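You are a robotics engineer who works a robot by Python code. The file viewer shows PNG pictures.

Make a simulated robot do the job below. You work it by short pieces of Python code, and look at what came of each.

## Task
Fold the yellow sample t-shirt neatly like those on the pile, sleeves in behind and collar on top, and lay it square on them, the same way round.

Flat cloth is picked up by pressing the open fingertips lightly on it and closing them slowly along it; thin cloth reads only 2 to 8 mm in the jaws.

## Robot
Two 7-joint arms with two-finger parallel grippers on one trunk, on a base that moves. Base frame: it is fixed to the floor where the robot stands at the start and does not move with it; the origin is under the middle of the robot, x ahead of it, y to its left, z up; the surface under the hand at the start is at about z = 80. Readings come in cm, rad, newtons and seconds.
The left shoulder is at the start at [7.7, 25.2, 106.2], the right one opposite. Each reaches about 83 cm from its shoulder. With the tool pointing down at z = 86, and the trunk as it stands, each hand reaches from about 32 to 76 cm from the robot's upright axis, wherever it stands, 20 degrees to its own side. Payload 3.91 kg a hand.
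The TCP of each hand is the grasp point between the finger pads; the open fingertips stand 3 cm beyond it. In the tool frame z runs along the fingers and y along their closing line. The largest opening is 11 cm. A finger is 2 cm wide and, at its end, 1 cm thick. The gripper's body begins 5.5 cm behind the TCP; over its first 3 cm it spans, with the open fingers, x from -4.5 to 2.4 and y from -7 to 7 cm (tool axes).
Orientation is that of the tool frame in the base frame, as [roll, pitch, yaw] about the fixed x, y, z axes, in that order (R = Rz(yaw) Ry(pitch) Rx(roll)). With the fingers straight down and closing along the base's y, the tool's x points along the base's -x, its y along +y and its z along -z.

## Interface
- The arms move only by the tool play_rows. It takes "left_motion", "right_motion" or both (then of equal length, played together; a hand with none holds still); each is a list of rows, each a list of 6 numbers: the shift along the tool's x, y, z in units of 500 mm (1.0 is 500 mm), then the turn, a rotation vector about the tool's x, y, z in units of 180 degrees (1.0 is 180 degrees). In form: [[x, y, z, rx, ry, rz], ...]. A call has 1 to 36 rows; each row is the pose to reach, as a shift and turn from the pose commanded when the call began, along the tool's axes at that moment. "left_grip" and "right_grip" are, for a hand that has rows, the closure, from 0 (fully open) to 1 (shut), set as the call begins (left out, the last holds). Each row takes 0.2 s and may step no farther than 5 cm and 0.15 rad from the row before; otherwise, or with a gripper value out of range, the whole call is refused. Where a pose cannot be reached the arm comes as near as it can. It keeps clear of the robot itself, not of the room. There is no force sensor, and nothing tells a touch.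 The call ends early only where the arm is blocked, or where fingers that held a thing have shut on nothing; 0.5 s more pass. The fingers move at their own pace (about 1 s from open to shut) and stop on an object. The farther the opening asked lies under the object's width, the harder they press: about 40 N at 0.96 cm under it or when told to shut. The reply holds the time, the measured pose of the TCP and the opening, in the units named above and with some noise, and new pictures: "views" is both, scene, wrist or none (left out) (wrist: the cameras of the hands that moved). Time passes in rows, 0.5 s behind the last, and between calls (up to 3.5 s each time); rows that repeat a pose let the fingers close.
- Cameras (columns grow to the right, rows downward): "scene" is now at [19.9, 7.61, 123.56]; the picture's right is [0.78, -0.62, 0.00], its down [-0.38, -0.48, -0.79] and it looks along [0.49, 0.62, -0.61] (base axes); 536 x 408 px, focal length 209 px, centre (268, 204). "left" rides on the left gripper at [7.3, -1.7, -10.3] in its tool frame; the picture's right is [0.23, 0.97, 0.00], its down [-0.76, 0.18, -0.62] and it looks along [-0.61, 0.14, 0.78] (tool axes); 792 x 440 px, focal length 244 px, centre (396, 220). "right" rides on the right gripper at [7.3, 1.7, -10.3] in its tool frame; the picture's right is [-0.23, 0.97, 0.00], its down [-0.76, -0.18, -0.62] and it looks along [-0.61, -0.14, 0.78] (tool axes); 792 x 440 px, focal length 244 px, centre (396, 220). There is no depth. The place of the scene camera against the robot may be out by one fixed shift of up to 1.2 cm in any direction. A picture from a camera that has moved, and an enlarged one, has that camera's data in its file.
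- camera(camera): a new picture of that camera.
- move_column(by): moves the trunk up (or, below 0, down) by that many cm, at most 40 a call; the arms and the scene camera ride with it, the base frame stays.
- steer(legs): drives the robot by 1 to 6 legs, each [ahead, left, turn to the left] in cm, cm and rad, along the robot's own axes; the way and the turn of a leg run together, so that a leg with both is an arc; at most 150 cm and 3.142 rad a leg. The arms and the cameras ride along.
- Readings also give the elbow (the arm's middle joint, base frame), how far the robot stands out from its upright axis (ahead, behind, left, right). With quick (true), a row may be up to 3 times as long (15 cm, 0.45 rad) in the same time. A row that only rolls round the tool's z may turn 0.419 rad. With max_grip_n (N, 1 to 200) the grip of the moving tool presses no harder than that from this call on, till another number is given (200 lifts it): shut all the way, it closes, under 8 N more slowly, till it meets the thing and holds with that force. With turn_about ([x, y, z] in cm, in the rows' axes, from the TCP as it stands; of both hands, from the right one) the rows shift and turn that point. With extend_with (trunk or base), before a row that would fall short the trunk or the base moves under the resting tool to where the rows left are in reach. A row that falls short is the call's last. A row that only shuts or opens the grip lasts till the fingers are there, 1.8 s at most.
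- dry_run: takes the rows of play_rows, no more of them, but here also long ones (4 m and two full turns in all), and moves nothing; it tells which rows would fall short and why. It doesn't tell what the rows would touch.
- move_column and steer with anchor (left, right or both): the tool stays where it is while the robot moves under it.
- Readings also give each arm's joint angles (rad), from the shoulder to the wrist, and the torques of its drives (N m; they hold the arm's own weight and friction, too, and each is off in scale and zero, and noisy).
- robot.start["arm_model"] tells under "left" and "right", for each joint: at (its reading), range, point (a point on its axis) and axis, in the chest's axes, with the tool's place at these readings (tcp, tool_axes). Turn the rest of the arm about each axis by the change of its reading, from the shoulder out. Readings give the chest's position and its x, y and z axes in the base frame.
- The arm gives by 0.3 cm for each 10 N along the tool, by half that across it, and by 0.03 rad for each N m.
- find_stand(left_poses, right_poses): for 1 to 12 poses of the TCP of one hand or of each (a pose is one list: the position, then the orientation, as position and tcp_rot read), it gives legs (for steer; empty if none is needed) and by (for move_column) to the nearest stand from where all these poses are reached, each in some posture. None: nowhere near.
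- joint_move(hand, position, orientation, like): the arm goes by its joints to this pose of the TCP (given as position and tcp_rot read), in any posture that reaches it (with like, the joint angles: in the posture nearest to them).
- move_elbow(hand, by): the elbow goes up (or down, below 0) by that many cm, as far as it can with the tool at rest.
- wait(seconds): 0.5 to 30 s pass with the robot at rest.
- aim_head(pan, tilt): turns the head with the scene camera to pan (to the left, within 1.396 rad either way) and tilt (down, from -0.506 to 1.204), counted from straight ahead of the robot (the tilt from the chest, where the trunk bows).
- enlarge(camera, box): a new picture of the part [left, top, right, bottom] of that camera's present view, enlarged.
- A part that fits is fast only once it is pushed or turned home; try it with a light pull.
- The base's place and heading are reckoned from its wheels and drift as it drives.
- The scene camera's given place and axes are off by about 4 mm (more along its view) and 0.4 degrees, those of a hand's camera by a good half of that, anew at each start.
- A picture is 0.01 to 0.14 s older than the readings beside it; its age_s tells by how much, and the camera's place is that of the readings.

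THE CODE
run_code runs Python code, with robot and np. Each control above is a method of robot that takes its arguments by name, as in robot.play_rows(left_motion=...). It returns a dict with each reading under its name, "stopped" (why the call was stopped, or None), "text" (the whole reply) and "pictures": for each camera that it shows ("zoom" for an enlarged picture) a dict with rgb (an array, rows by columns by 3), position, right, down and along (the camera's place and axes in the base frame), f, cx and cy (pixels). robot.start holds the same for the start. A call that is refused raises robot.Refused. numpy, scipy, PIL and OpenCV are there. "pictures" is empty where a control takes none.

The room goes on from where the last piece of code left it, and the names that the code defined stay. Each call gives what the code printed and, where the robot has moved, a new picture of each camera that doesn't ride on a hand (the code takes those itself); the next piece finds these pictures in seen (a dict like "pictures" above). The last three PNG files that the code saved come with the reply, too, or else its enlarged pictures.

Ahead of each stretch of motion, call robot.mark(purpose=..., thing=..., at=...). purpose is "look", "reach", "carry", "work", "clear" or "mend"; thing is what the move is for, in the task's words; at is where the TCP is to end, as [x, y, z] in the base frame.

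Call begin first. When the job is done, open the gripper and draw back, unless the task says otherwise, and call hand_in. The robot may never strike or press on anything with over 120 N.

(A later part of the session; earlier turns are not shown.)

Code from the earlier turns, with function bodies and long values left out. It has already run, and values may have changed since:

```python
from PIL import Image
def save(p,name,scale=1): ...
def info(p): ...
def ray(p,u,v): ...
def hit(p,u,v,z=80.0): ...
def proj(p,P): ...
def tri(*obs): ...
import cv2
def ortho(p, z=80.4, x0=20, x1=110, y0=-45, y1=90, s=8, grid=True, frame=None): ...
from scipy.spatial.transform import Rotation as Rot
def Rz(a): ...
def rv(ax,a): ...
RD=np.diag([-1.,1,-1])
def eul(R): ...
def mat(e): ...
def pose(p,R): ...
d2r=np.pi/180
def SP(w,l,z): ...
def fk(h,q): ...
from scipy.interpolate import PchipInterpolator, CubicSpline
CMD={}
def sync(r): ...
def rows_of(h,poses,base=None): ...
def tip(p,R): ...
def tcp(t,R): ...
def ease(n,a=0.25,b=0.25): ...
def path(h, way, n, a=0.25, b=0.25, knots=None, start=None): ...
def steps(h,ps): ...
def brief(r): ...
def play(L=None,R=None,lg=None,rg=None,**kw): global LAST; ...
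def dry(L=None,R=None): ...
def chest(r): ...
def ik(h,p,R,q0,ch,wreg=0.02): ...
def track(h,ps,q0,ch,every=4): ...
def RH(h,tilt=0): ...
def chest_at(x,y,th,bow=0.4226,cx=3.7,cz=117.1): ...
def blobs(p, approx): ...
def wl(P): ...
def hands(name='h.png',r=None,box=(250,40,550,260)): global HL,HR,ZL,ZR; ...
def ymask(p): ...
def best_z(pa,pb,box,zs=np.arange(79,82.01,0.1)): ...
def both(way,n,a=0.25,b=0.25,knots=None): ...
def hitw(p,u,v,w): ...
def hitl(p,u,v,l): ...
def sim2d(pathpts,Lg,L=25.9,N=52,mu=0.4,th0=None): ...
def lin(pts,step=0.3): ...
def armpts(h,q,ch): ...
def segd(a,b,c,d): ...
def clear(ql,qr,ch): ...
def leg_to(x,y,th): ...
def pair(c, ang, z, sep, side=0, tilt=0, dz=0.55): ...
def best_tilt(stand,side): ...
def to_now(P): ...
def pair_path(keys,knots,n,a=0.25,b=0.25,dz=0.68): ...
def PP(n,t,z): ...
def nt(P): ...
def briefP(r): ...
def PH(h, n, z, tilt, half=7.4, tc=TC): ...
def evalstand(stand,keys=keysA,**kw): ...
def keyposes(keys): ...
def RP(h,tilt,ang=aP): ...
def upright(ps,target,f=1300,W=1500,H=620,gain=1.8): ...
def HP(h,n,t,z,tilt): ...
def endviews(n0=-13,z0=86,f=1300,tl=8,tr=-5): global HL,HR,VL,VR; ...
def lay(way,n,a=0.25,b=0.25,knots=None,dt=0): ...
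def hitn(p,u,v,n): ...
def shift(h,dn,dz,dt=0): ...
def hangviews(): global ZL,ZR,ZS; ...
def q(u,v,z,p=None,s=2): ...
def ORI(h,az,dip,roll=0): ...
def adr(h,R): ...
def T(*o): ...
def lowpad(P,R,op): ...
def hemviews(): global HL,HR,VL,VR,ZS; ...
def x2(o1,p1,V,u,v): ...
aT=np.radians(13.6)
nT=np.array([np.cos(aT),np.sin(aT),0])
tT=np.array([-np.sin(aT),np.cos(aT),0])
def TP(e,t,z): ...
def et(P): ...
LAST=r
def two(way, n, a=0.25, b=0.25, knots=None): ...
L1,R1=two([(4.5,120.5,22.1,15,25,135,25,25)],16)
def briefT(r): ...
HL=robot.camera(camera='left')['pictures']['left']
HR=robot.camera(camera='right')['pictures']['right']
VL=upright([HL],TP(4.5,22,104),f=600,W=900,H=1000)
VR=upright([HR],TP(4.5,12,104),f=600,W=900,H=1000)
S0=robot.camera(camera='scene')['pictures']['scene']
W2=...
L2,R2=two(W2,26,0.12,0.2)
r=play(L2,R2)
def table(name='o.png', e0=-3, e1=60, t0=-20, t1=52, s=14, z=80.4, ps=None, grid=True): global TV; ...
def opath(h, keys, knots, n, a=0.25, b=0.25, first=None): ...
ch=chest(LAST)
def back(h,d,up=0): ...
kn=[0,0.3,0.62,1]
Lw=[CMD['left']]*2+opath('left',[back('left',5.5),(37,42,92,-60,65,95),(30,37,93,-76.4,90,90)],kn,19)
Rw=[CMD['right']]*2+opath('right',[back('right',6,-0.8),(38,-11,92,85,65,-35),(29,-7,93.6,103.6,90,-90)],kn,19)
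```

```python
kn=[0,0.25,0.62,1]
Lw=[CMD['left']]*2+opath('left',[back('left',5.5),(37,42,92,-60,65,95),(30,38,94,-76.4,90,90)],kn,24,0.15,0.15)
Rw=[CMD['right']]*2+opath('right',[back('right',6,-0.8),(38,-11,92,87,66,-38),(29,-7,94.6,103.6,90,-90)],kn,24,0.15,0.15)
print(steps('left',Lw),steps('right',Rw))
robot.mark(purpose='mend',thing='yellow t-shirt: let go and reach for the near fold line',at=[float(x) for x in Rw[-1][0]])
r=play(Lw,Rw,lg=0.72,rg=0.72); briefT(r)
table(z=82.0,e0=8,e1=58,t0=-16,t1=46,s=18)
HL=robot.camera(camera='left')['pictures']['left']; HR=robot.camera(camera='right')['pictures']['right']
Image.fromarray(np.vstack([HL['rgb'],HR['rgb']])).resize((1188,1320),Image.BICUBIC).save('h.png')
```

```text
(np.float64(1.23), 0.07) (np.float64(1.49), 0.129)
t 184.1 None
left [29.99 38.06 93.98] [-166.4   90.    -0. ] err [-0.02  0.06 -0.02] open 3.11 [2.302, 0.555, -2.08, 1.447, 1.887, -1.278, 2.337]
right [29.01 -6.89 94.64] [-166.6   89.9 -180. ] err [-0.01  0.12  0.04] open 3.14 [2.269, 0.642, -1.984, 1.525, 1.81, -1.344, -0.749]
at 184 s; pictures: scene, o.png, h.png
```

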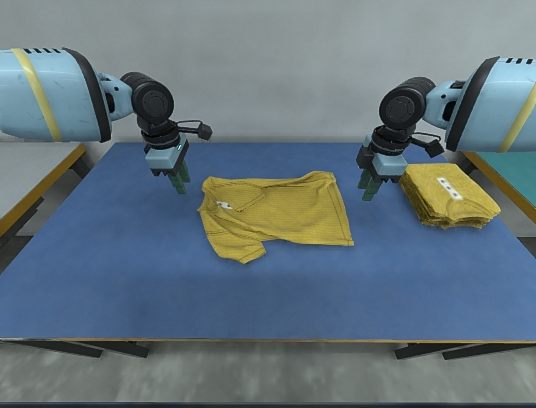

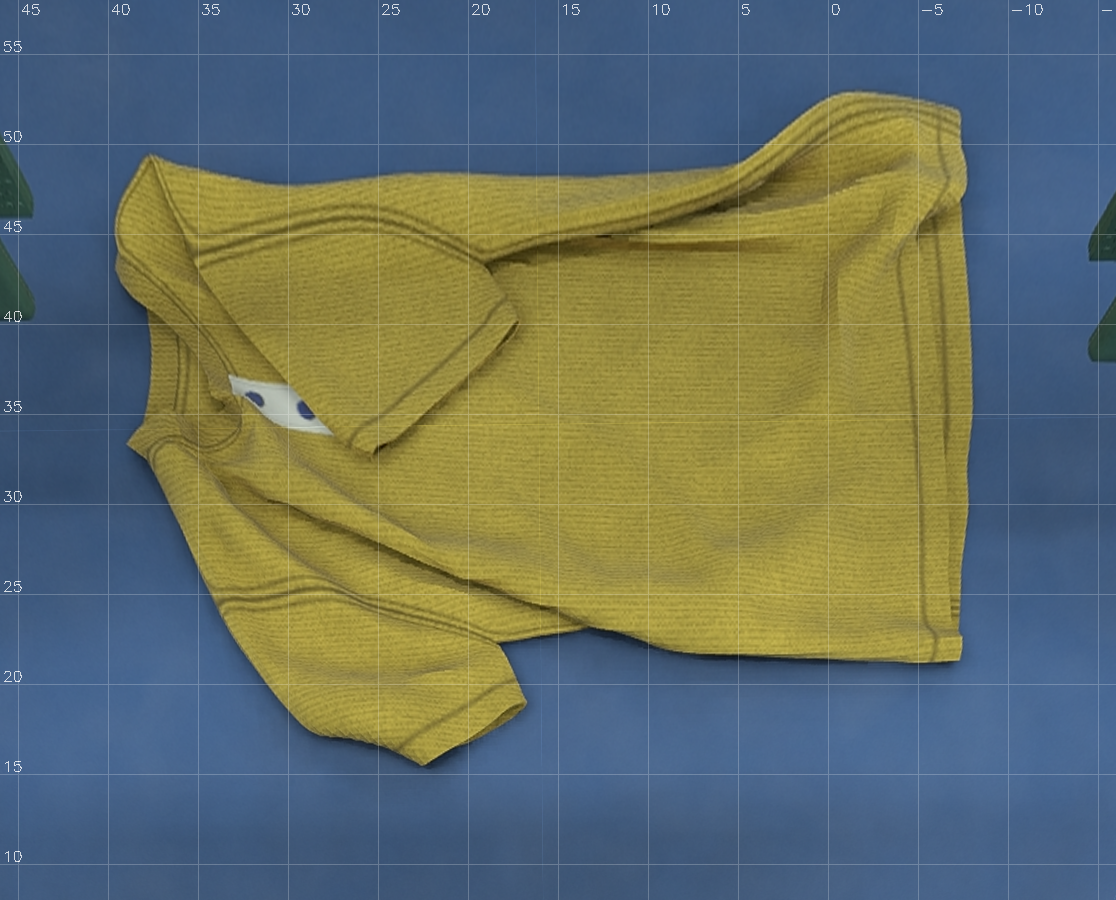

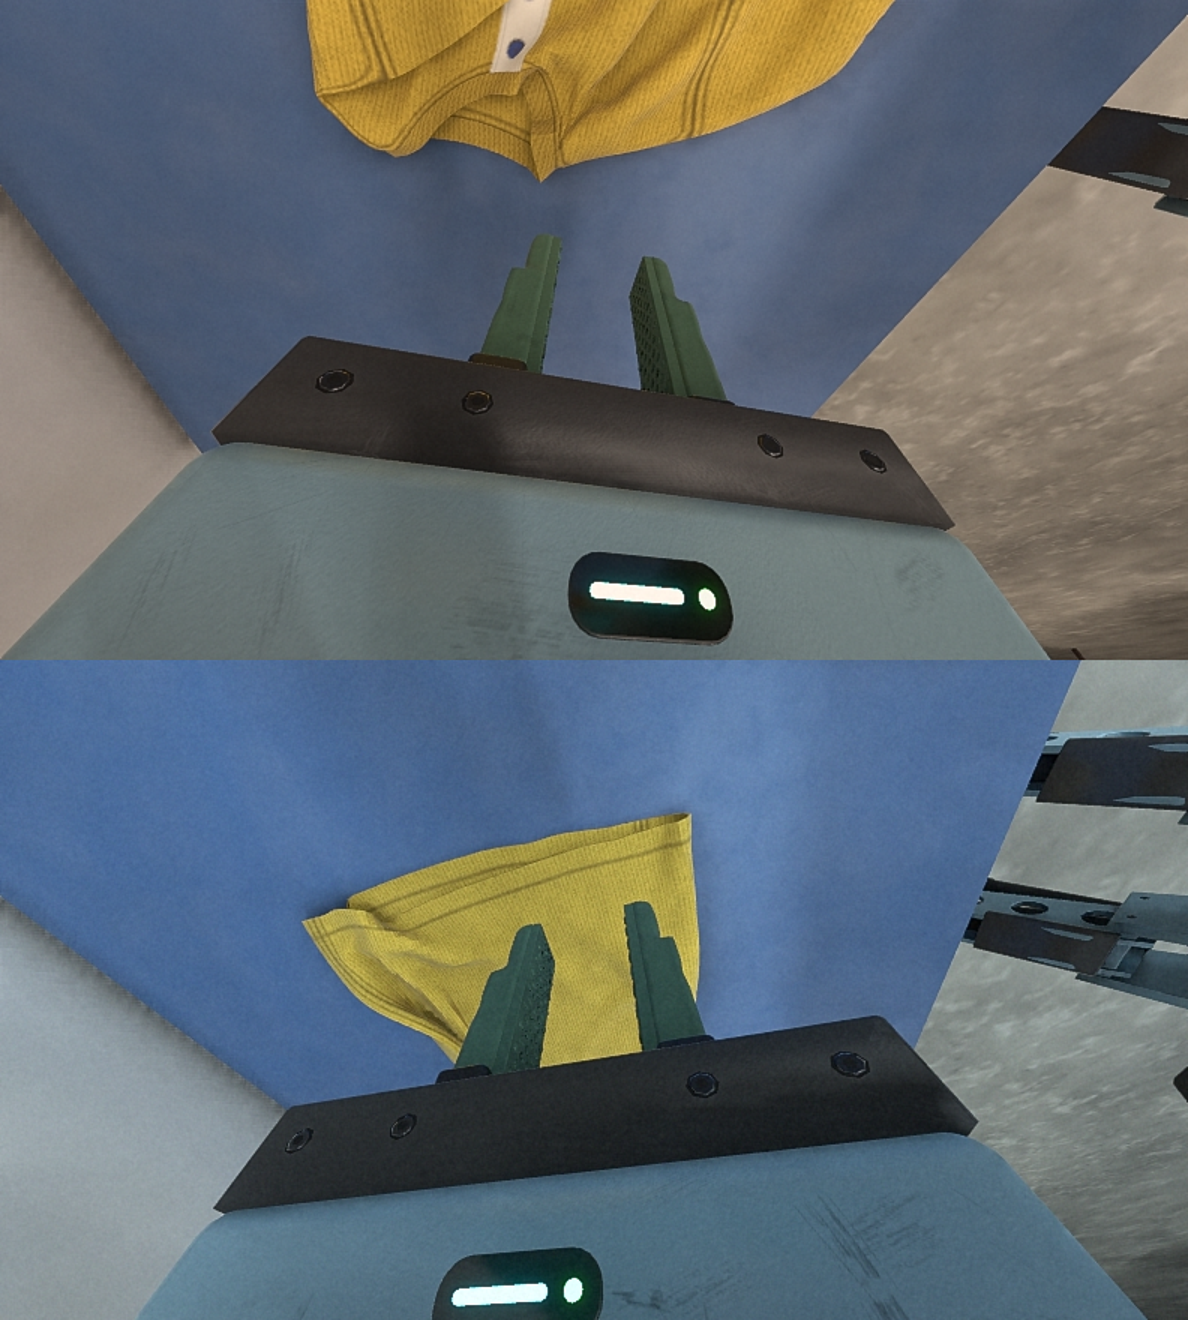

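```python
SC=TV['ps']
a=[robot.enlarge(camera='left',box=b)['pictures']['zoom'] for b in ([200,0,420,140],[380,0,600,140])]
b=[robot.enlarge(camera='right',box=b)['pictures']['zoom'] for b in ([190,90,390,280],[330,80,530,270])]
table('ol.png',e0=15,e1=52,t0=22,t1=43,s=30,z=80.1,ps=[HL]+a); TL=TV
table('or.png',e0=17,e1=54,t0=-12,t1=9,s=30,z=80.7,ps=[HR]+b); TR=TV
Image.fromarray(np.hstack([np.array(Image.open('ol.png')),np.array(Image.open('or.png'))])).save('o2.png')
Z=robot.enlarge(camera='scene',box=[190,165,365,275])['pictures']['zoom']; save(Z,'s.png',3)
save(robot.enlarge(camera='right',box=[370,85,490,175])['pictures']['zoom'],'z.png')
```

```text
at 184 s; pictures: o2.png, s.png, z.png
```

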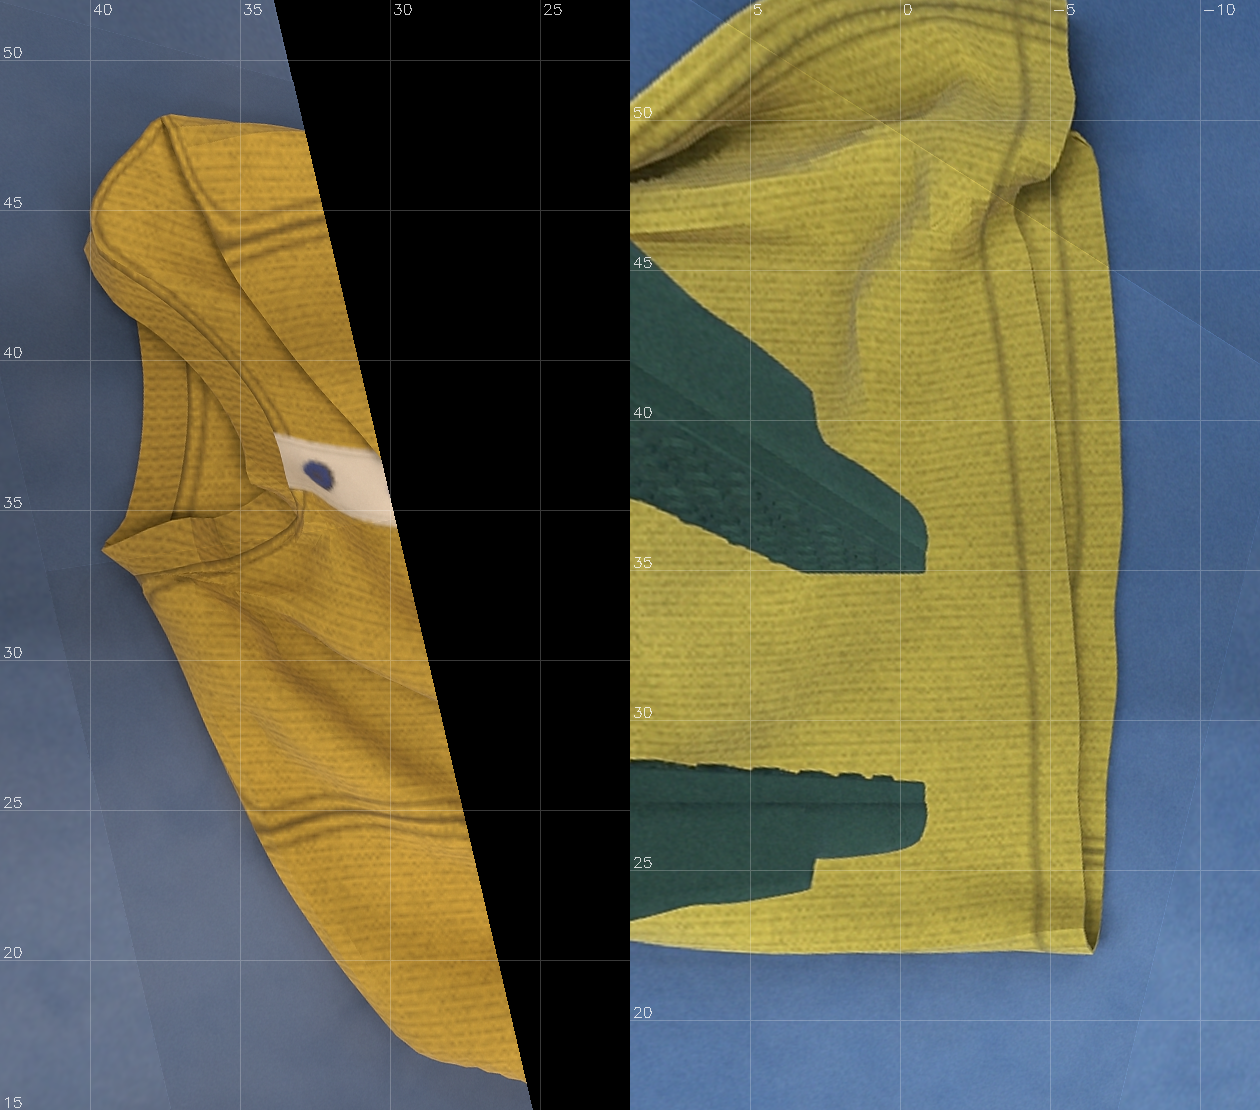

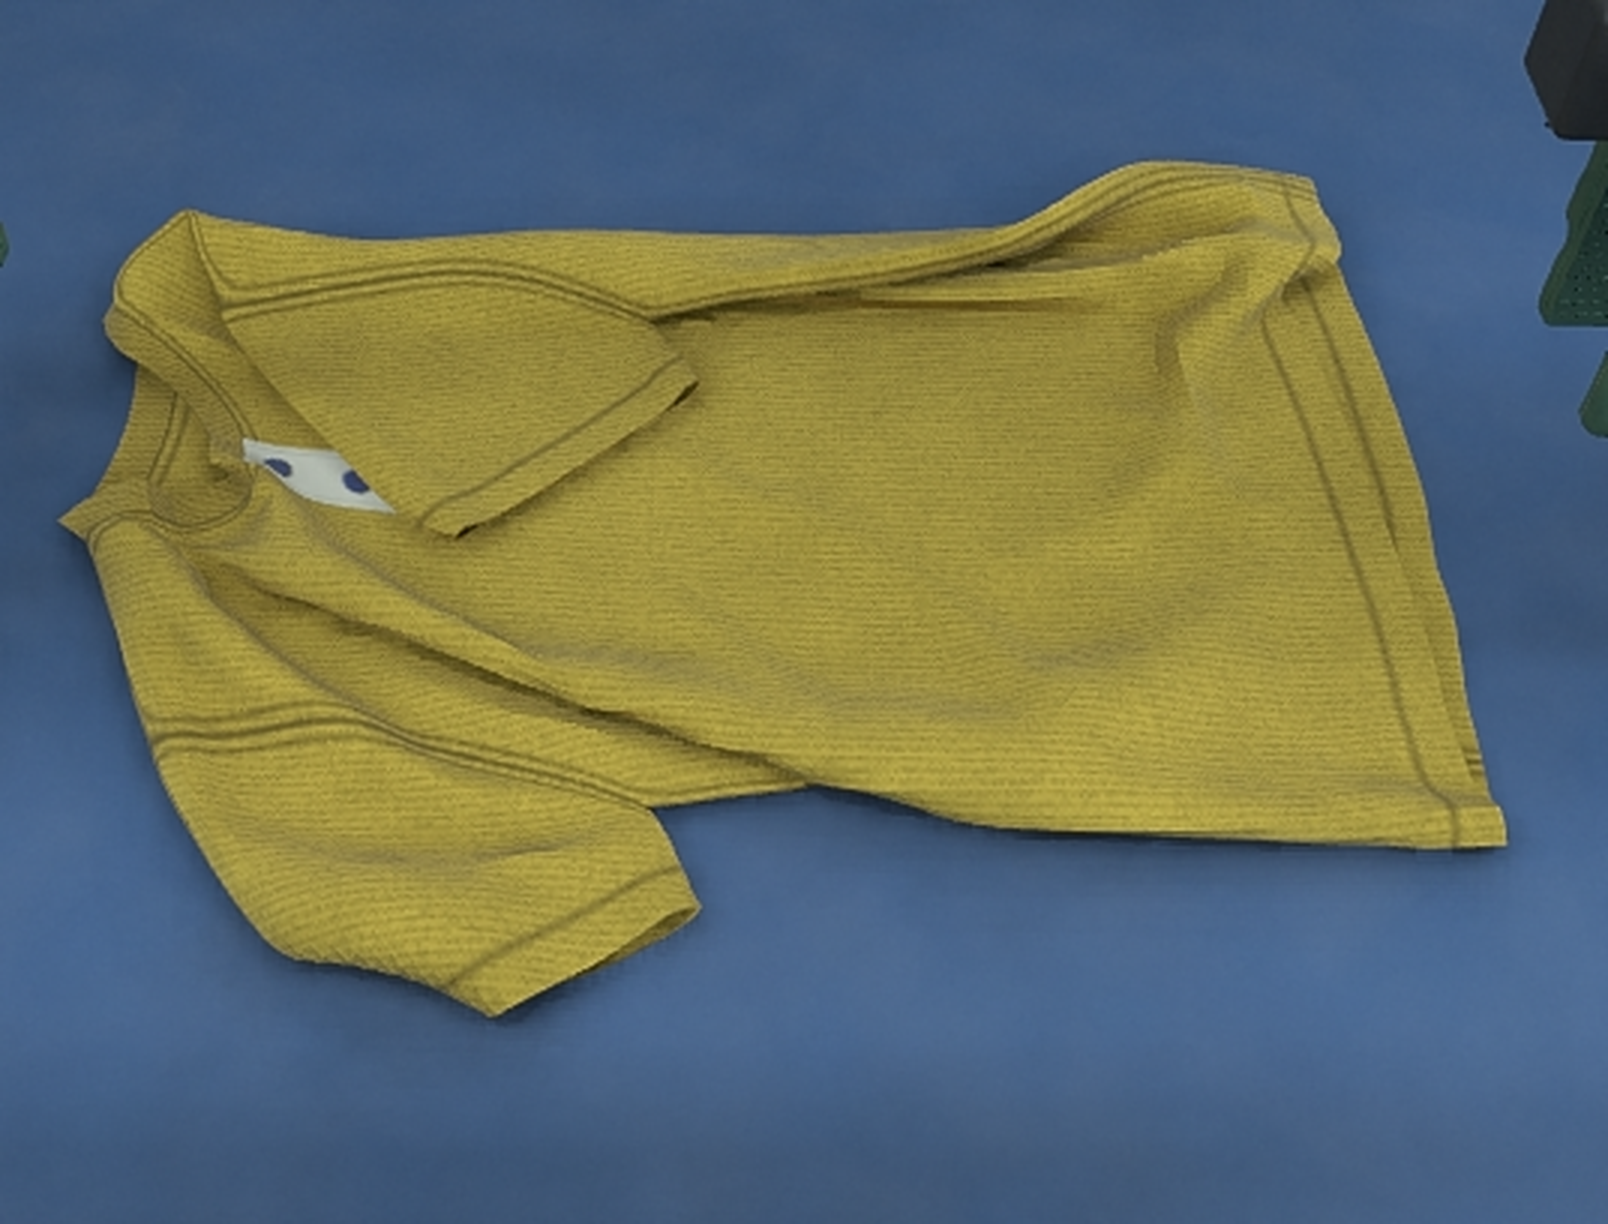

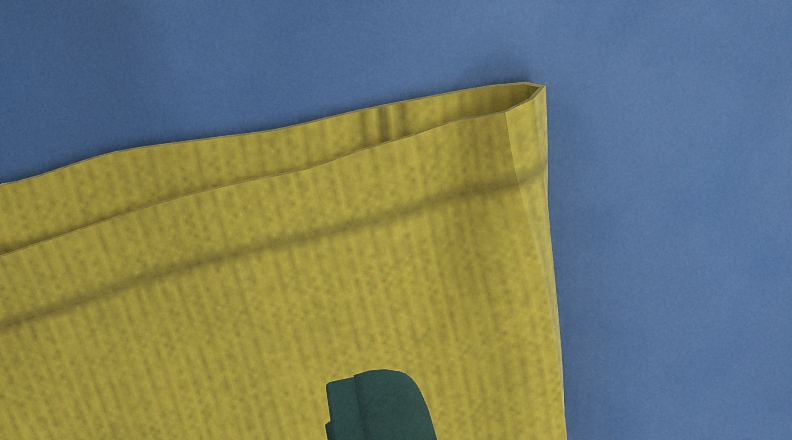

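```python
def DN(h,yaw=0,tilt=0,inward=False):
    # fingers down, closing along the table's depth; tilt>0: fingers forward
    s=-1 if (h=='left')!=inward else 1
    return rv(tT,-tilt*d2r)@Rz(aT+yaw*d2r+s*np.pi/2)@RD
print(Rot.from_matrix(DN('left',inward=True).T@CMD['left'][1]).magnitude(),Rot.from_matrix(DN('right').T@CMD['right'][1]).magnitude())
RL=DN('left',12,inward=True); RR=DN('right',0)
Lw=path('left',[(TP(29.8,35.1,83.5),RL),(TP(29.8,35.0,80.5),RL),(TP(29.8,35.0,79.6),RL)],11,0.25,0.3,knots=[0,0.55,0.82,1])
Rw=path('right',[(TP(30.0,-4.3,84.2),RR),(TP(30.0,-4.2,81.2),RR),(TP(30.0,-4.2,80.35),RR)],11,0.25,0.3,knots=[0,0.55,0.82,1])
robot.mark(purpose='reach',thing='yellow t-shirt: shoulder and hem on the side fold line',at=[float(x) for x in Rw[-1][0]])
r=play(Lw,Rw,lg=0.55,rg=0.5); briefT(r)
hands(box=(290,60,530,240))
```

```text
1.7524447213384363e-16 6.706953398368287e-17
t 186.6 None
left [29.72 35.04 79.76] [153.8  89.9 -51.5] err [-0.08  0.01  0.16] open 4.9 [2.054, 0.422, -2.157, 1.328, 1.785, -1.049, 2.595]
right [29.99 -4.1  80.75] [ 33.2  89.7 -19.7] err [-0.05  0.09  0.4 ] open 5.52 [2.028, 0.501, -2.066, 1.37, 1.705, -1.105, -0.728]
at 187 s; pictures: scene, h.png
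```

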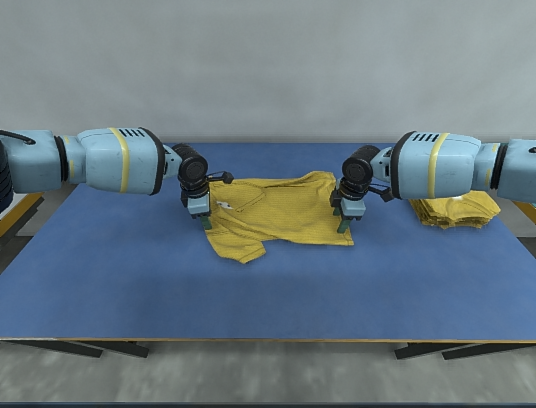

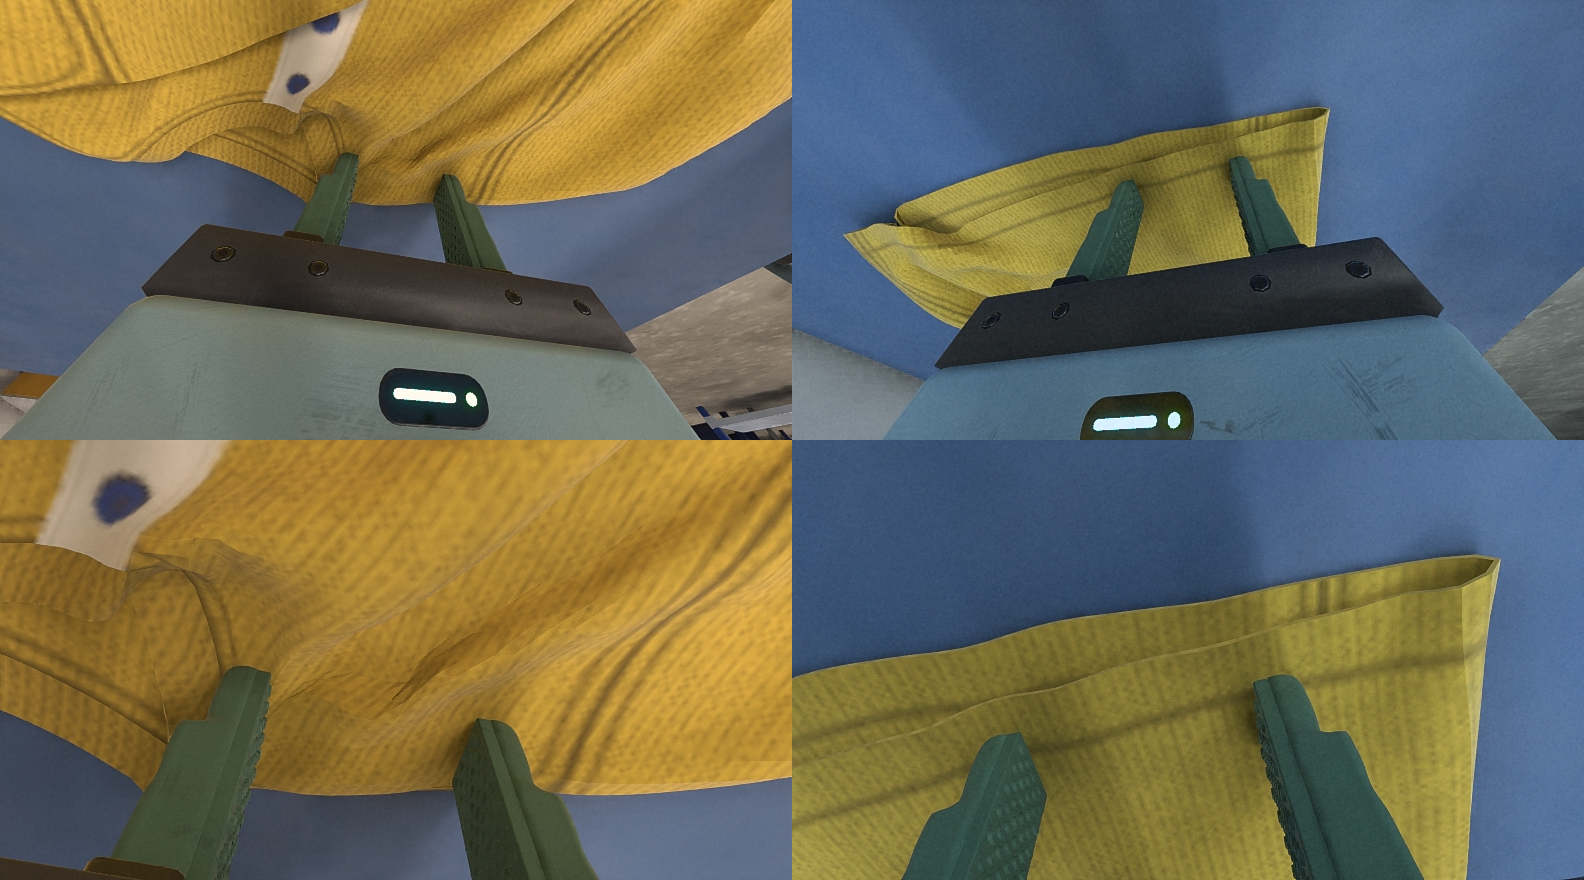

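```python
def shift(h,d): return (CMD[h][0]+np.array(d,float),CMD[h][1])
def pinch(gl,gr,dl=0,dr=0):
    L=shift('left',[0,0,dl]); R=shift('right',[0,0,dr])
    for i,(a,b) in enumerate(zip(gl,gr)):
        n=1 if i<len(gl)-1 else 3
        r=play([L]*n,[R]*n,lg=a,rg=b)
    return r
r=pinch((0.64,0.74,0.86,1.0),(0.6,0.7,0.84,1.0),-0.13,0.1); briefT(r)
hands(box=(290,60,530,240))
```

```text
t 198.9 None
left [29.84 35.05 79.74] [  73.8   89.7 -131.9] err [0.02 0.04 0.27] open 0.67 [2.068, 0.415, -2.182, 1.33, 1.799, -1.031, 2.602]
right [30.02 -4.09 80.74] [13.5 89.6 -0. ] err [-0.03  0.11  0.29] open 0.5 [2.03, 0.501, -2.065, 1.374, 1.7, -1.108, -0.723]
at 199 s; pictures: scene, h.png
```

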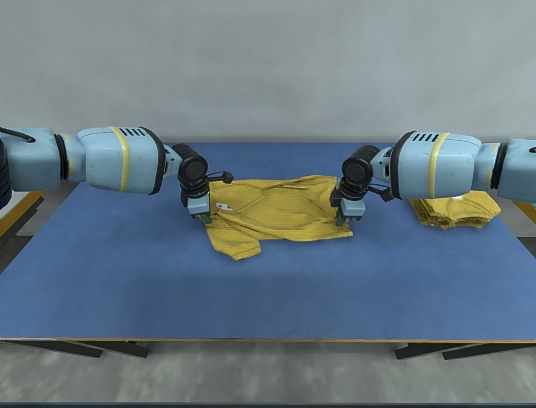

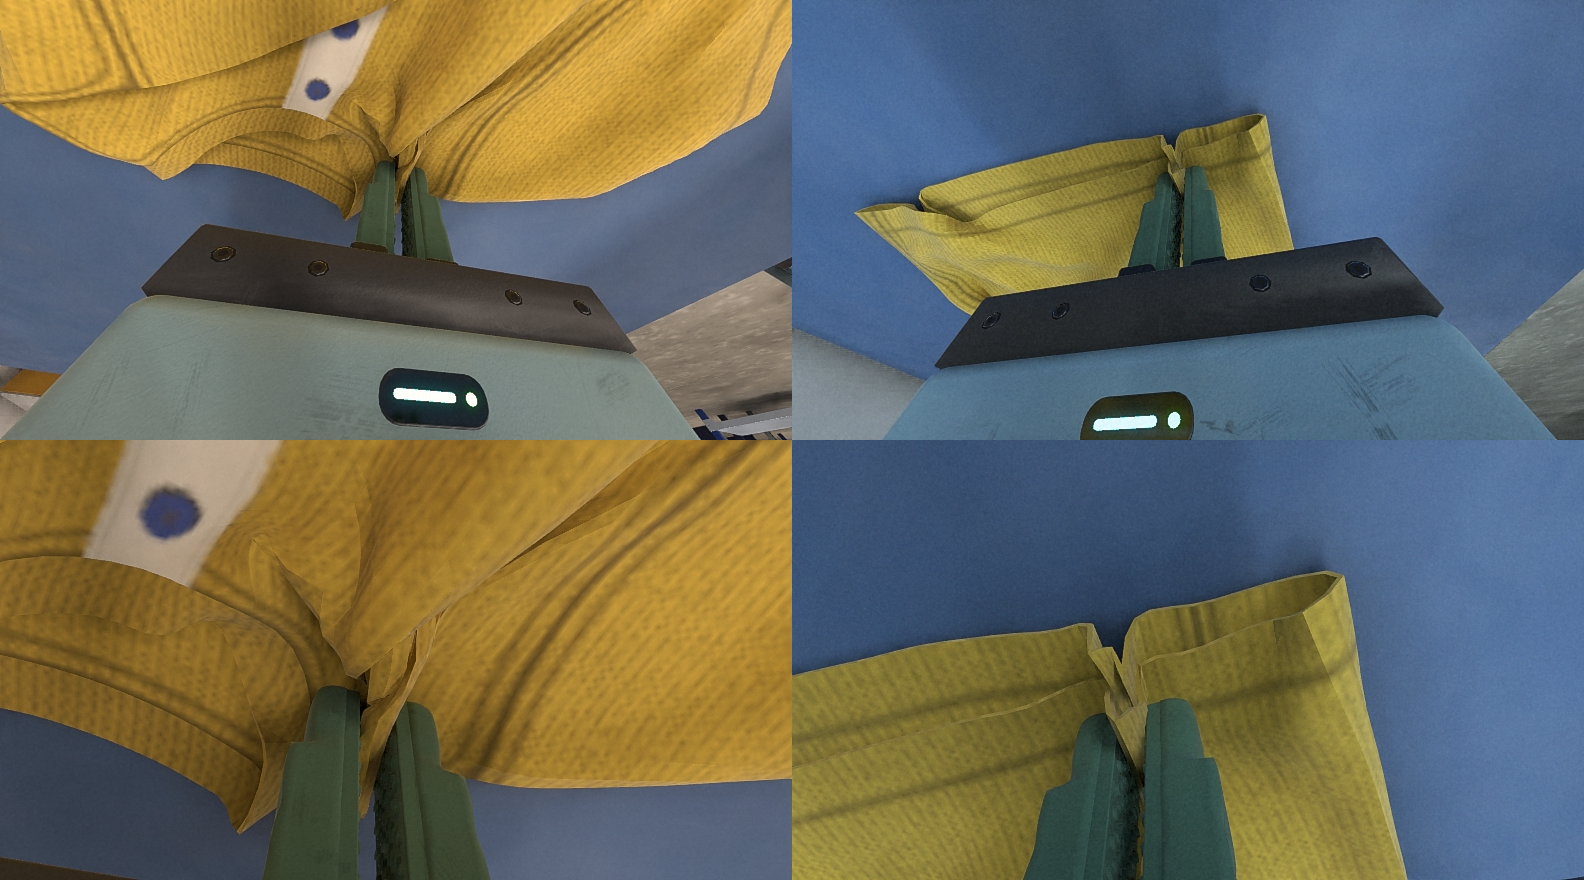

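```python
TC=15.5
def DL(h,tilt,lean,yaw=0):
    s=1 if h=='left' else -1
    return rv(tT,-tilt*d2r)@rv(nT,-s*lean*d2r)@DN(h,yaw,0,inward=(h=='left'))
def two2(way,n,a=0.25,b=0.25,knots=None,yl=4):
    # way: (e,z,half sep,tilt,lean)
    L=path('left',[(TP(e-0.45,TC+s,z),DL('left',ti,le,yl)) for e,z,s,ti,le in way],n,a,b,knots)
    R=path('right',[(TP(e+0.45,TC-s,z+0.8),DL('right',ti,le)) for e,z,s,ti,le in way],n,a,b,knots)
    return L,R
print(DL('left',0,20)[:,2]@tT,DL('left',20,0)[:,2]@nT)
ch=chest(LAST); keep=dict(CMD)
L1,R1=two2([(30.3,84,20.0,2,2),(29,100,20.6,14,12),(20,121,20.8,35,25)],22,0.25,0.25)
ql=track('left',L1,LAST['left_joint angles'],ch,7); qr=track('right',R1,LAST['right_joint angles'],ch,7); print(steps('left',L1),steps('right',R1))
CMD['left']=L1[-1]; CMD['right']=R1[-1]
L2,R2=two2([(2.5,118.5,20.8,25,30)],12)
ql=track('left',L2,ql,ch,11); qr=track('right',R2,qr,ch,11)
CMD['left']=L2[-1]; CMD['right']=R2[-1]
L3,R3=two2([(5.5,117,20.8,24,29),(10.5,112.5,20.8,20,26),(20,103,20.8,12,18),(30,93,20.8,3,10),(38,85,20.8,-5,3),(41,81,20.8,-10,0)],26,0.12,0.2)
ql=track('left',L3,ql,ch,8); qr=track('right',R3,qr,ch,8)
CMD.update(keep)
dry(L1[1::2]+L2[3::4]+L3[1::2],R1[1::2]+R2[3::4]+R3[1::2])
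```

```text
-0.3420201433256687 0.3420201433256687
0 [ 2.07  0.42 -2.18  1.33  1.8  -1.03  2.58] 0.0 0.0 [ 30.  61. 117.]
7 [ 2.34  0.66 -2.09  1.65  1.8  -1.05  2.5 ] 0.0 0.0 [ 24.  67. 124.]
14 [ 2.61  0.92 -1.96  1.93  1.83 -1.07  2.53] 0.0 0.0 [ 15.  71. 128.]
21 [ 2.81  1.1  -1.82  2.1   1.89 -1.11  2.55] 0.0 0.0 [  8.  73. 129.]
0 [ 2.03  0.5  -2.06  1.37  1.71 -1.11 -0.74] 0.0 0.0 [ 48. -12. 116.]
7 [ 2.27  0.72 -1.96  1.64  1.74 -1.14 -0.71] 0.0 0.0 [ 45. -19. 122.]
14 [ 2.52  0.97 -1.81  1.9   1.79 -1.17 -0.69] 0.0 0.0 [ 40. -26. 126.]
21 [ 2.7   1.12 -1.67  2.07  1.86 -1.19 -0.67] 0.0 0.0 [ 35. -31. 127.]
(np.float64(2.44), 0.06) (np.float64(2.44), 0.046)
0 [ 2.82  1.1  -1.82  2.12  1.89 -1.11  2.55] 0.0 0.0 [  8.  73. 129.]
11 [ 2.97  1.39 -1.67  2.5   2.21 -1.27  2.75] 0.0 0.0 [ -0.  75. 123.]
0 [ 2.7   1.13 -1.67  2.08  1.87 -1.2  -0.66] 0.0 0.0 [ 35. -31. 127.]
11 [ 2.86  1.41 -1.54  2.47  2.2  -1.33 -0.46] 0.0 0.0 [ 28. -36. 123.]
0 [ 2.95  1.39 -1.68  2.49  2.19 -1.27  2.75] 0.0 0.0 [  0.  75. 123.]
8 [ 2.62  1.09 -1.95  2.2   1.87 -1.11  2.64] 0.0 0.0 [ 10.  74. 126.]
16 [ 2.27  0.65 -2.04  1.55  1.9  -1.13  2.4 ] 0.0 0.0 [ 25.  67. 123.]
24 [ 1.83  0.   -2.01  0.19  2.   -1.42  1.8 ] 1.69 0.08 [ 35.  48. 110.]
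25 [ 1.83  0.   -2.01  0.19  1.99 -1.41  1.8 ] 1.91 0.09 [ 35.  48. 110.]
0 [ 2.85  1.4  -1.55  2.46  2.19 -1.32 -0.46] 0.0 0.0 [ 28. -36. 123.]
8 [ 2.53  1.13 -1.82  2.18  1.86 -1.19 -0.57] 0.0 0.0 [ 37. -30. 124.]
16 [ 2.22  0.7  -1.94  1.53  1.85 -1.2  -0.82] 0.0 0.0 [ 46. -18. 121.]
24 [ 1.84  0.04 -1.93  0.19  1.93 -1.43 -1.42] 1.77 0.084 [ 47.   4. 110.]
25 [ 1.83  0.03 -1.94  0.19  1.93 -1.43 -1.42] 1.98 0.094 [ 46.   4. 110.]
left hand would fall short: row 26, 27 (row 26: the arm is stretched; short by 1.8 cm and 0.035 rad; the last pose is in reach with the trunk moved by -15.0 cm; with extend_with the robot looks for a place from which the rows are in reach)
right hand would fall short: row 26, 27 (row 26: the arm is stretched; short by 1.9 cm and 0.035 rad; the last pose is in reach with the trunk moved by -15.0 cm; with extend_with the robot looks for a place from which the rows are in reach)
at 199 s; pictures: scene
```

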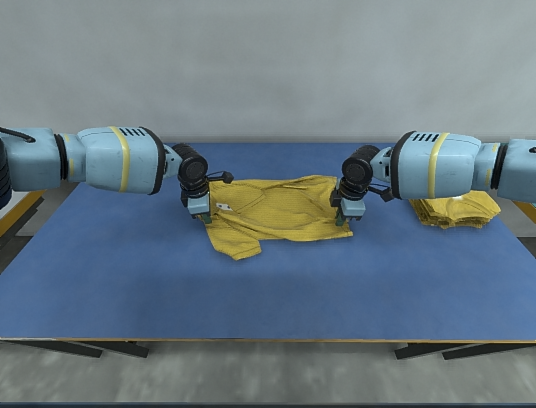

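```python
L1,R1=two2([(30.3,84,20.0,2,2),(28.5,100,20.6,14,12),(17,121,20.8,32,26)],22,0.25,0.25)
robot.mark(purpose='work',thing='yellow t-shirt: lift by the side fold line, so that one side folds behind',at=[float(x) for x in R1[-1][0]])
r=play(L1,R1); briefT(r)
def hang3(e=17):
    global HL,HR,VL,VR,S0
    HL=robot.camera(camera='left')['pictures']['left']; HR=robot.camera(camera='right')['pictures']['right']
    S0=robot.camera(camera='scene')['pictures']['scene']
    Image.fromarray(np.vstack([HL['rgb'],HR['rgb']])).resize((1188,1320),Image.BICUBIC).save('h.png'); save(S0,'s.png',3)
hang3()
```

```text
t 203.8 None
left [ 16.46  36.39 121.  ] [-29.2  49.8 140.8] err [-0.1   0.06  0.  ] open 0.36 [2.658, 1.15, -1.587, 2.157, 1.913, -1.232, 2.601]
right [ 17.47  -5.22 121.81] [ 56.2  49.6 -35.1] err [-0.    0.08  0.01] open 0.5 [2.613, 1.159, -1.518, 2.128, 1.904, -1.279, -0.614]
at 204 s; pictures: scene, h.png, s.png
```

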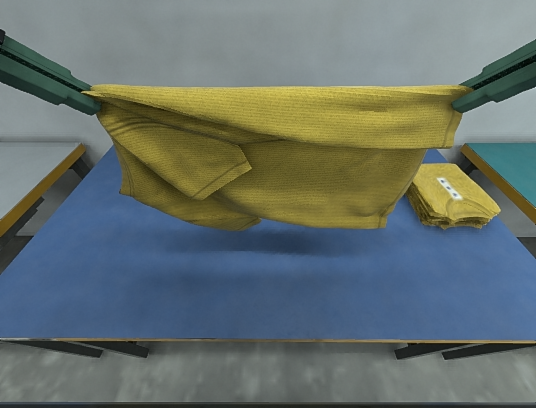

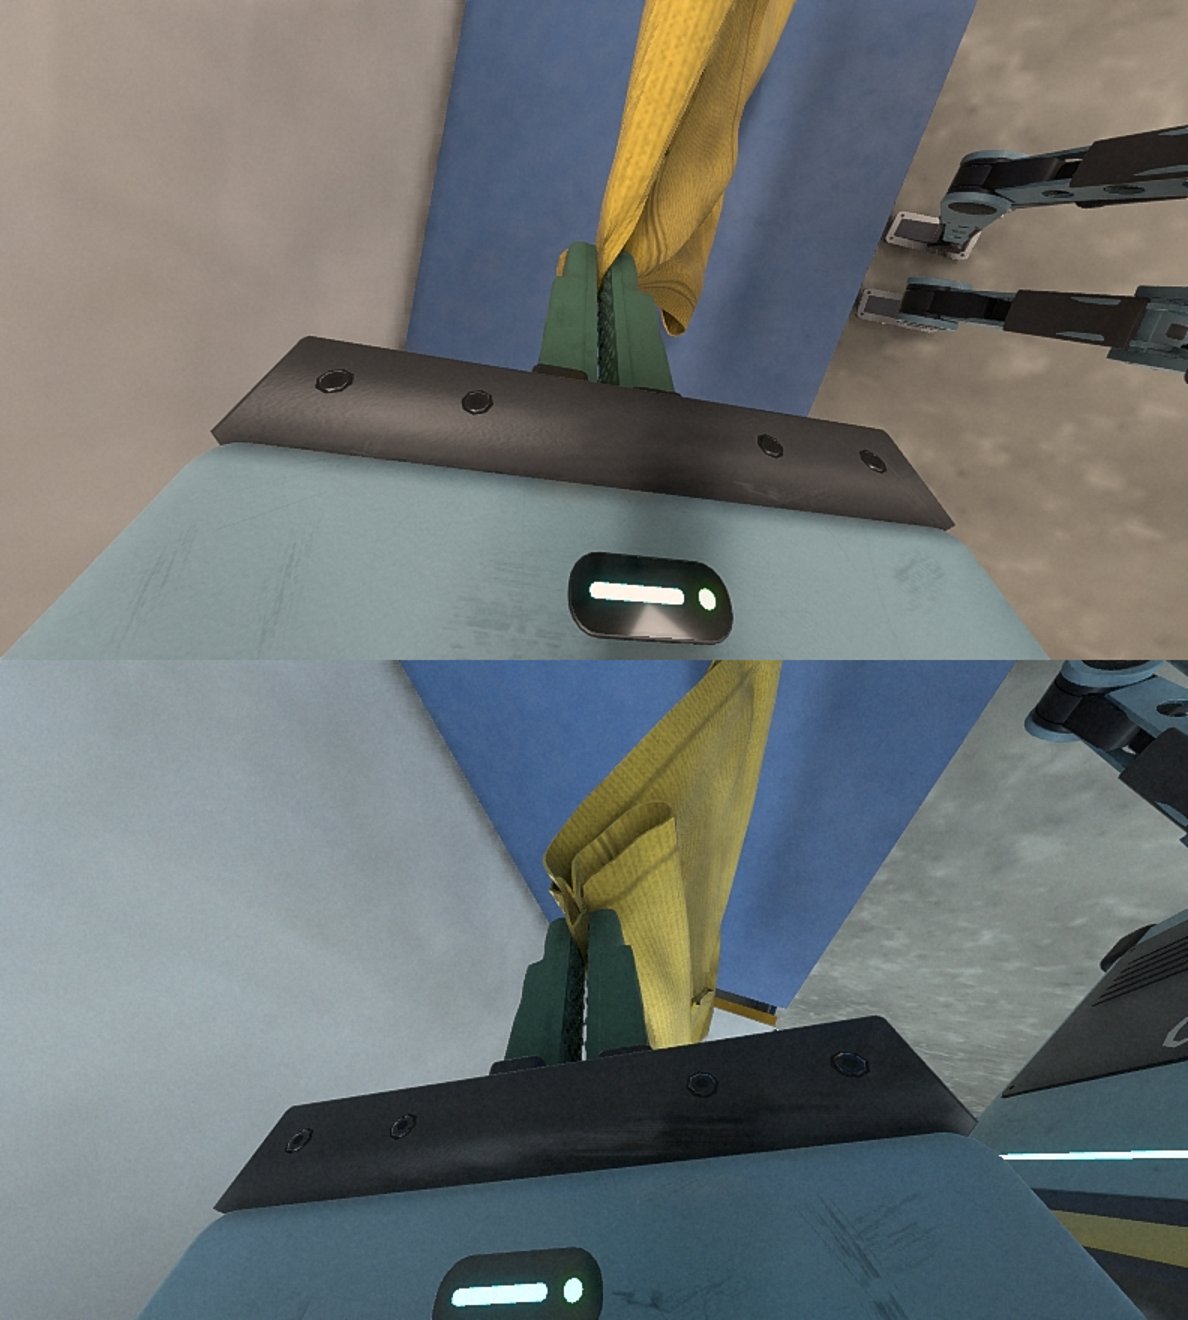

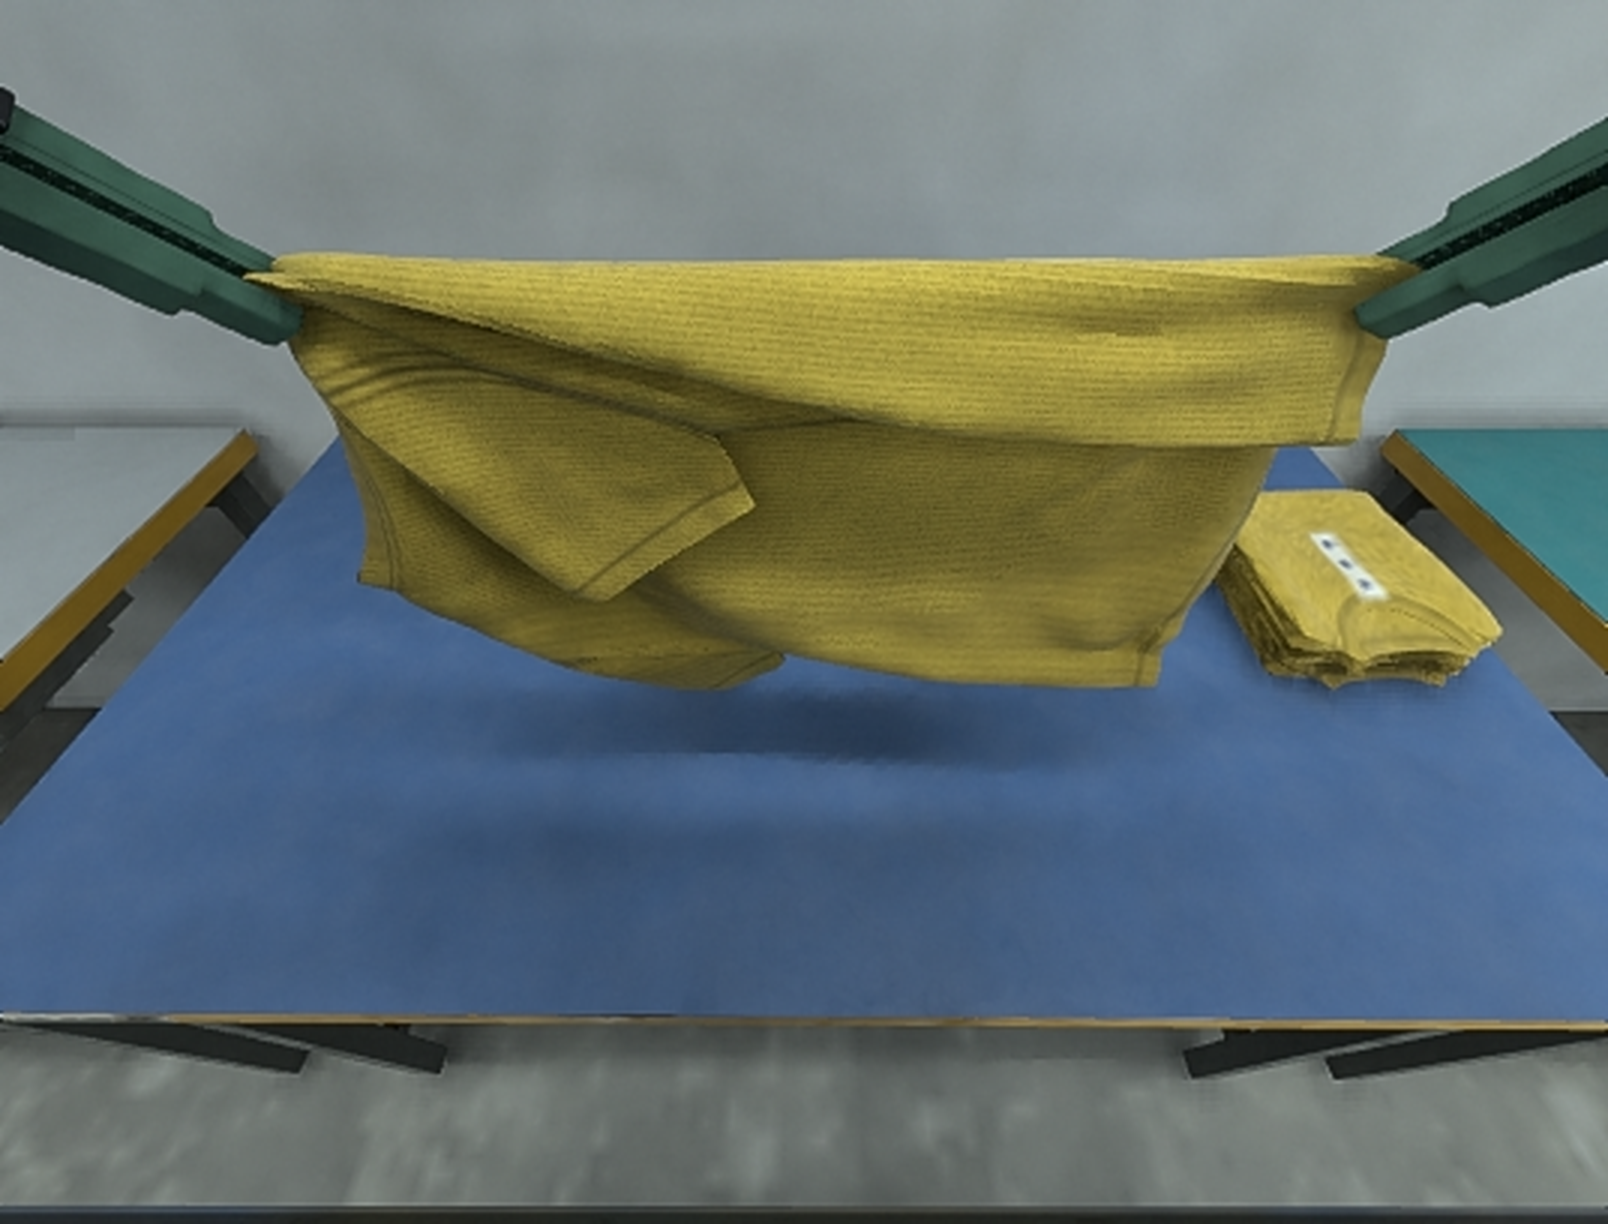

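```python
def vert(name,e,ps,t0=-12,t1=43,z0=76,z1=127,s=20):
    W=int((t1-t0)*s);H=int((z1-z0)*s); tt,zz_=np.meshgrid(t1-(np.arange(W)+.5)/s,z1-(np.arange(H)+.5)/s)
    P=(34.7+e)*nT+tt[...,None]*tT+zz_[...,None]*np.array([0,0,1]); im=np.zeros((H,W,3),np.uint8)
    for p in ps:
        D=P-np.array(p['position']); zz=np.maximum(D@np.array(p['along']),1e-3); u=p['cx']+p['f']*(D@np.array(p['right']))/zz-.5; v=p['cy']+p['f']*(D@np.array(p['down']))/zz-.5
        m=(u>0)&(v>0)&(u<p['rgb'].shape[1]-1)&(v<p['rgb'].shape[0]-1); w=cv2.remap(np.ascontiguousarray(p['rgb']),u.astype(np.float32),v.astype(np.float32),cv2.INTER_CUBIC); im[m]=w[m]
    im=(255*(im/255.)**0.7).astype(np.uint8); o=im.copy()
    for z in range(int(np.ceil(z0/5))*5,int(z1)+1,5): y=int((z1-z)*s); cv2.line(o,(0,y),(W,y),(255,255,255),1); cv2.putText(im,str(z),(2,y-3),0,0.5,(255,255,255),1)
    for t in range(int(np.ceil(t0/5))*5,int(t1)+1,5): x=int((t1-t)*s); cv2.line(o,(x,0),(x,H),(255,255,255),1); cv2.putText(im,str(t),(x+2,14),0,0.5,(255,255,255),1)
    Image.fromarray(cv2.addWeighted(im,0.78,o,0.22,0)).save(name)
zs=[robot.enlarge(camera='scene',box=b)['pictures']['zoom'] for b in ([70,70,290,240],[270,70,490,240],[110,150,280,240],[260,150,430,240])]
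vert('v.png',17.8,[S0]+zs)
print([np.round(proj(S0,tip(*CMD[h]))*3) for h in ('left','right')],et(S0['position']))
```

```text
[array([309., 335.]), array([1342.,  311.])] [ -8.49  15.9  132.7 ]
at 205 s; pictures: v.png
```

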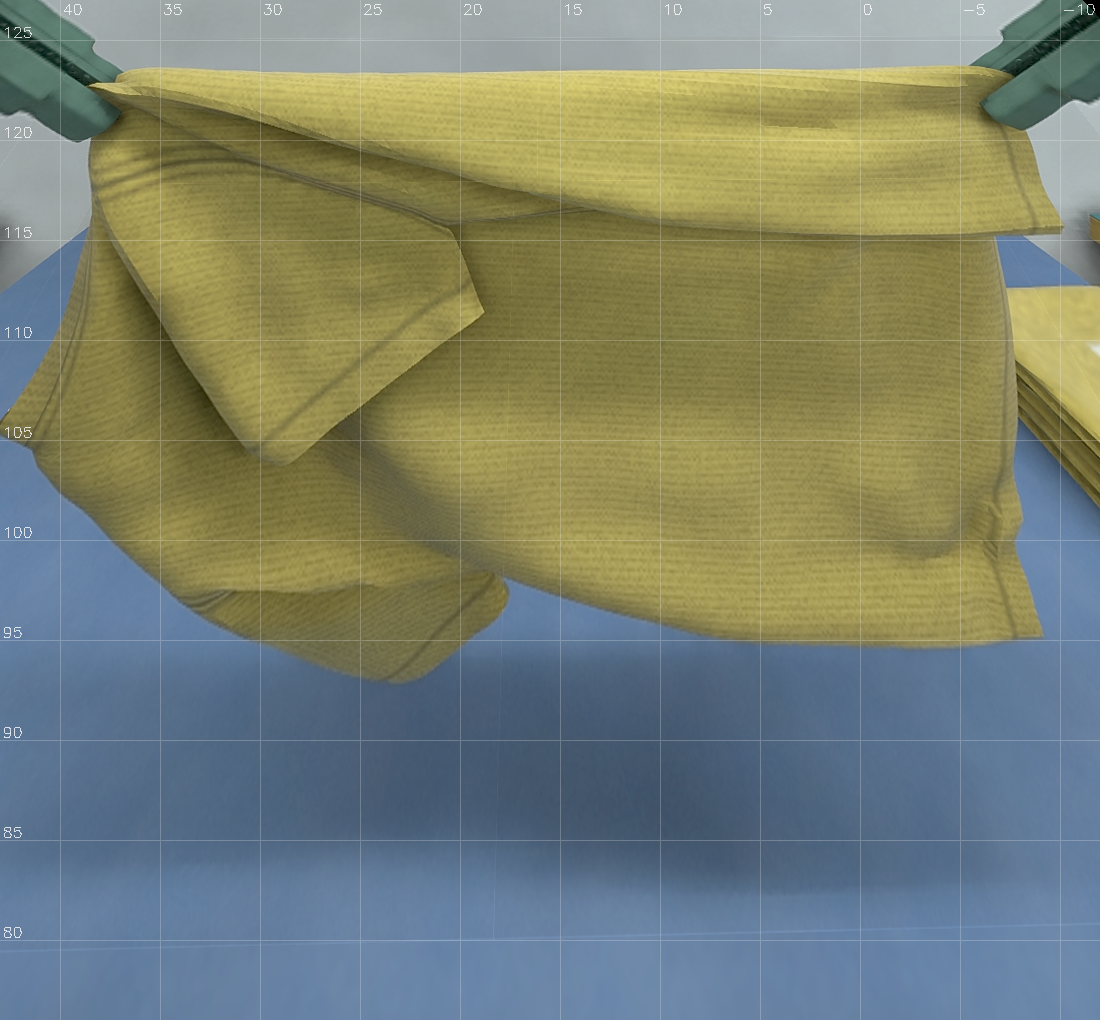

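```python
keep=dict(CMD); ch=chest(LAST)
L2,R2=two2([(2.5,116.8,20.8,24,29)],11,0.35,0.35)
CMD['left']=L2[-1]; CMD['right']=R2[-1]
L3,R3=two2([(6,115.2,20.8,22,28),(12,110.5,20.8,19,25)],8,0.3,0.35)
CMD.update(keep)
robot.mark(purpose='work',thing='yellow t-shirt: lay it face down with the folded side on top',at=[float(x) for x in TP(50,-5,84)])
r=play(L2+[L2[-1]]+L3,R2+[R2[-1]]+R3); briefT(r)
S0=robot.camera(camera='scene')['pictures']['scene']; save(S0,'s.png',2)
HL=robot.camera(camera='left')['pictures']['left']; HR=robot.camera(camera='right')['pictures']['right']
Image.fromarray(np.vstack([HL['rgb'],HR['rgb']])).resize((1188,1320),Image.BICUBIC).save('h.png')
```

```text
t 207.5 None
left [  2.92  36.42 117.13] [-39.2  53.1 129.5] err [-8.66 -1.8   6.46] open 0.36 [2.646, 1.386, -1.384, 2.512, 2.133, -1.311, 2.793]
right [  3.31  -5.18 117.75] [ 66.6  52.9 -46.7] err [-9.07 -2.26  6.27] open 0.5 [2.651, 1.405, -1.367, 2.498, 2.15, -1.339, -0.421]
at 208 s; pictures: scene, s.png, h.png
```

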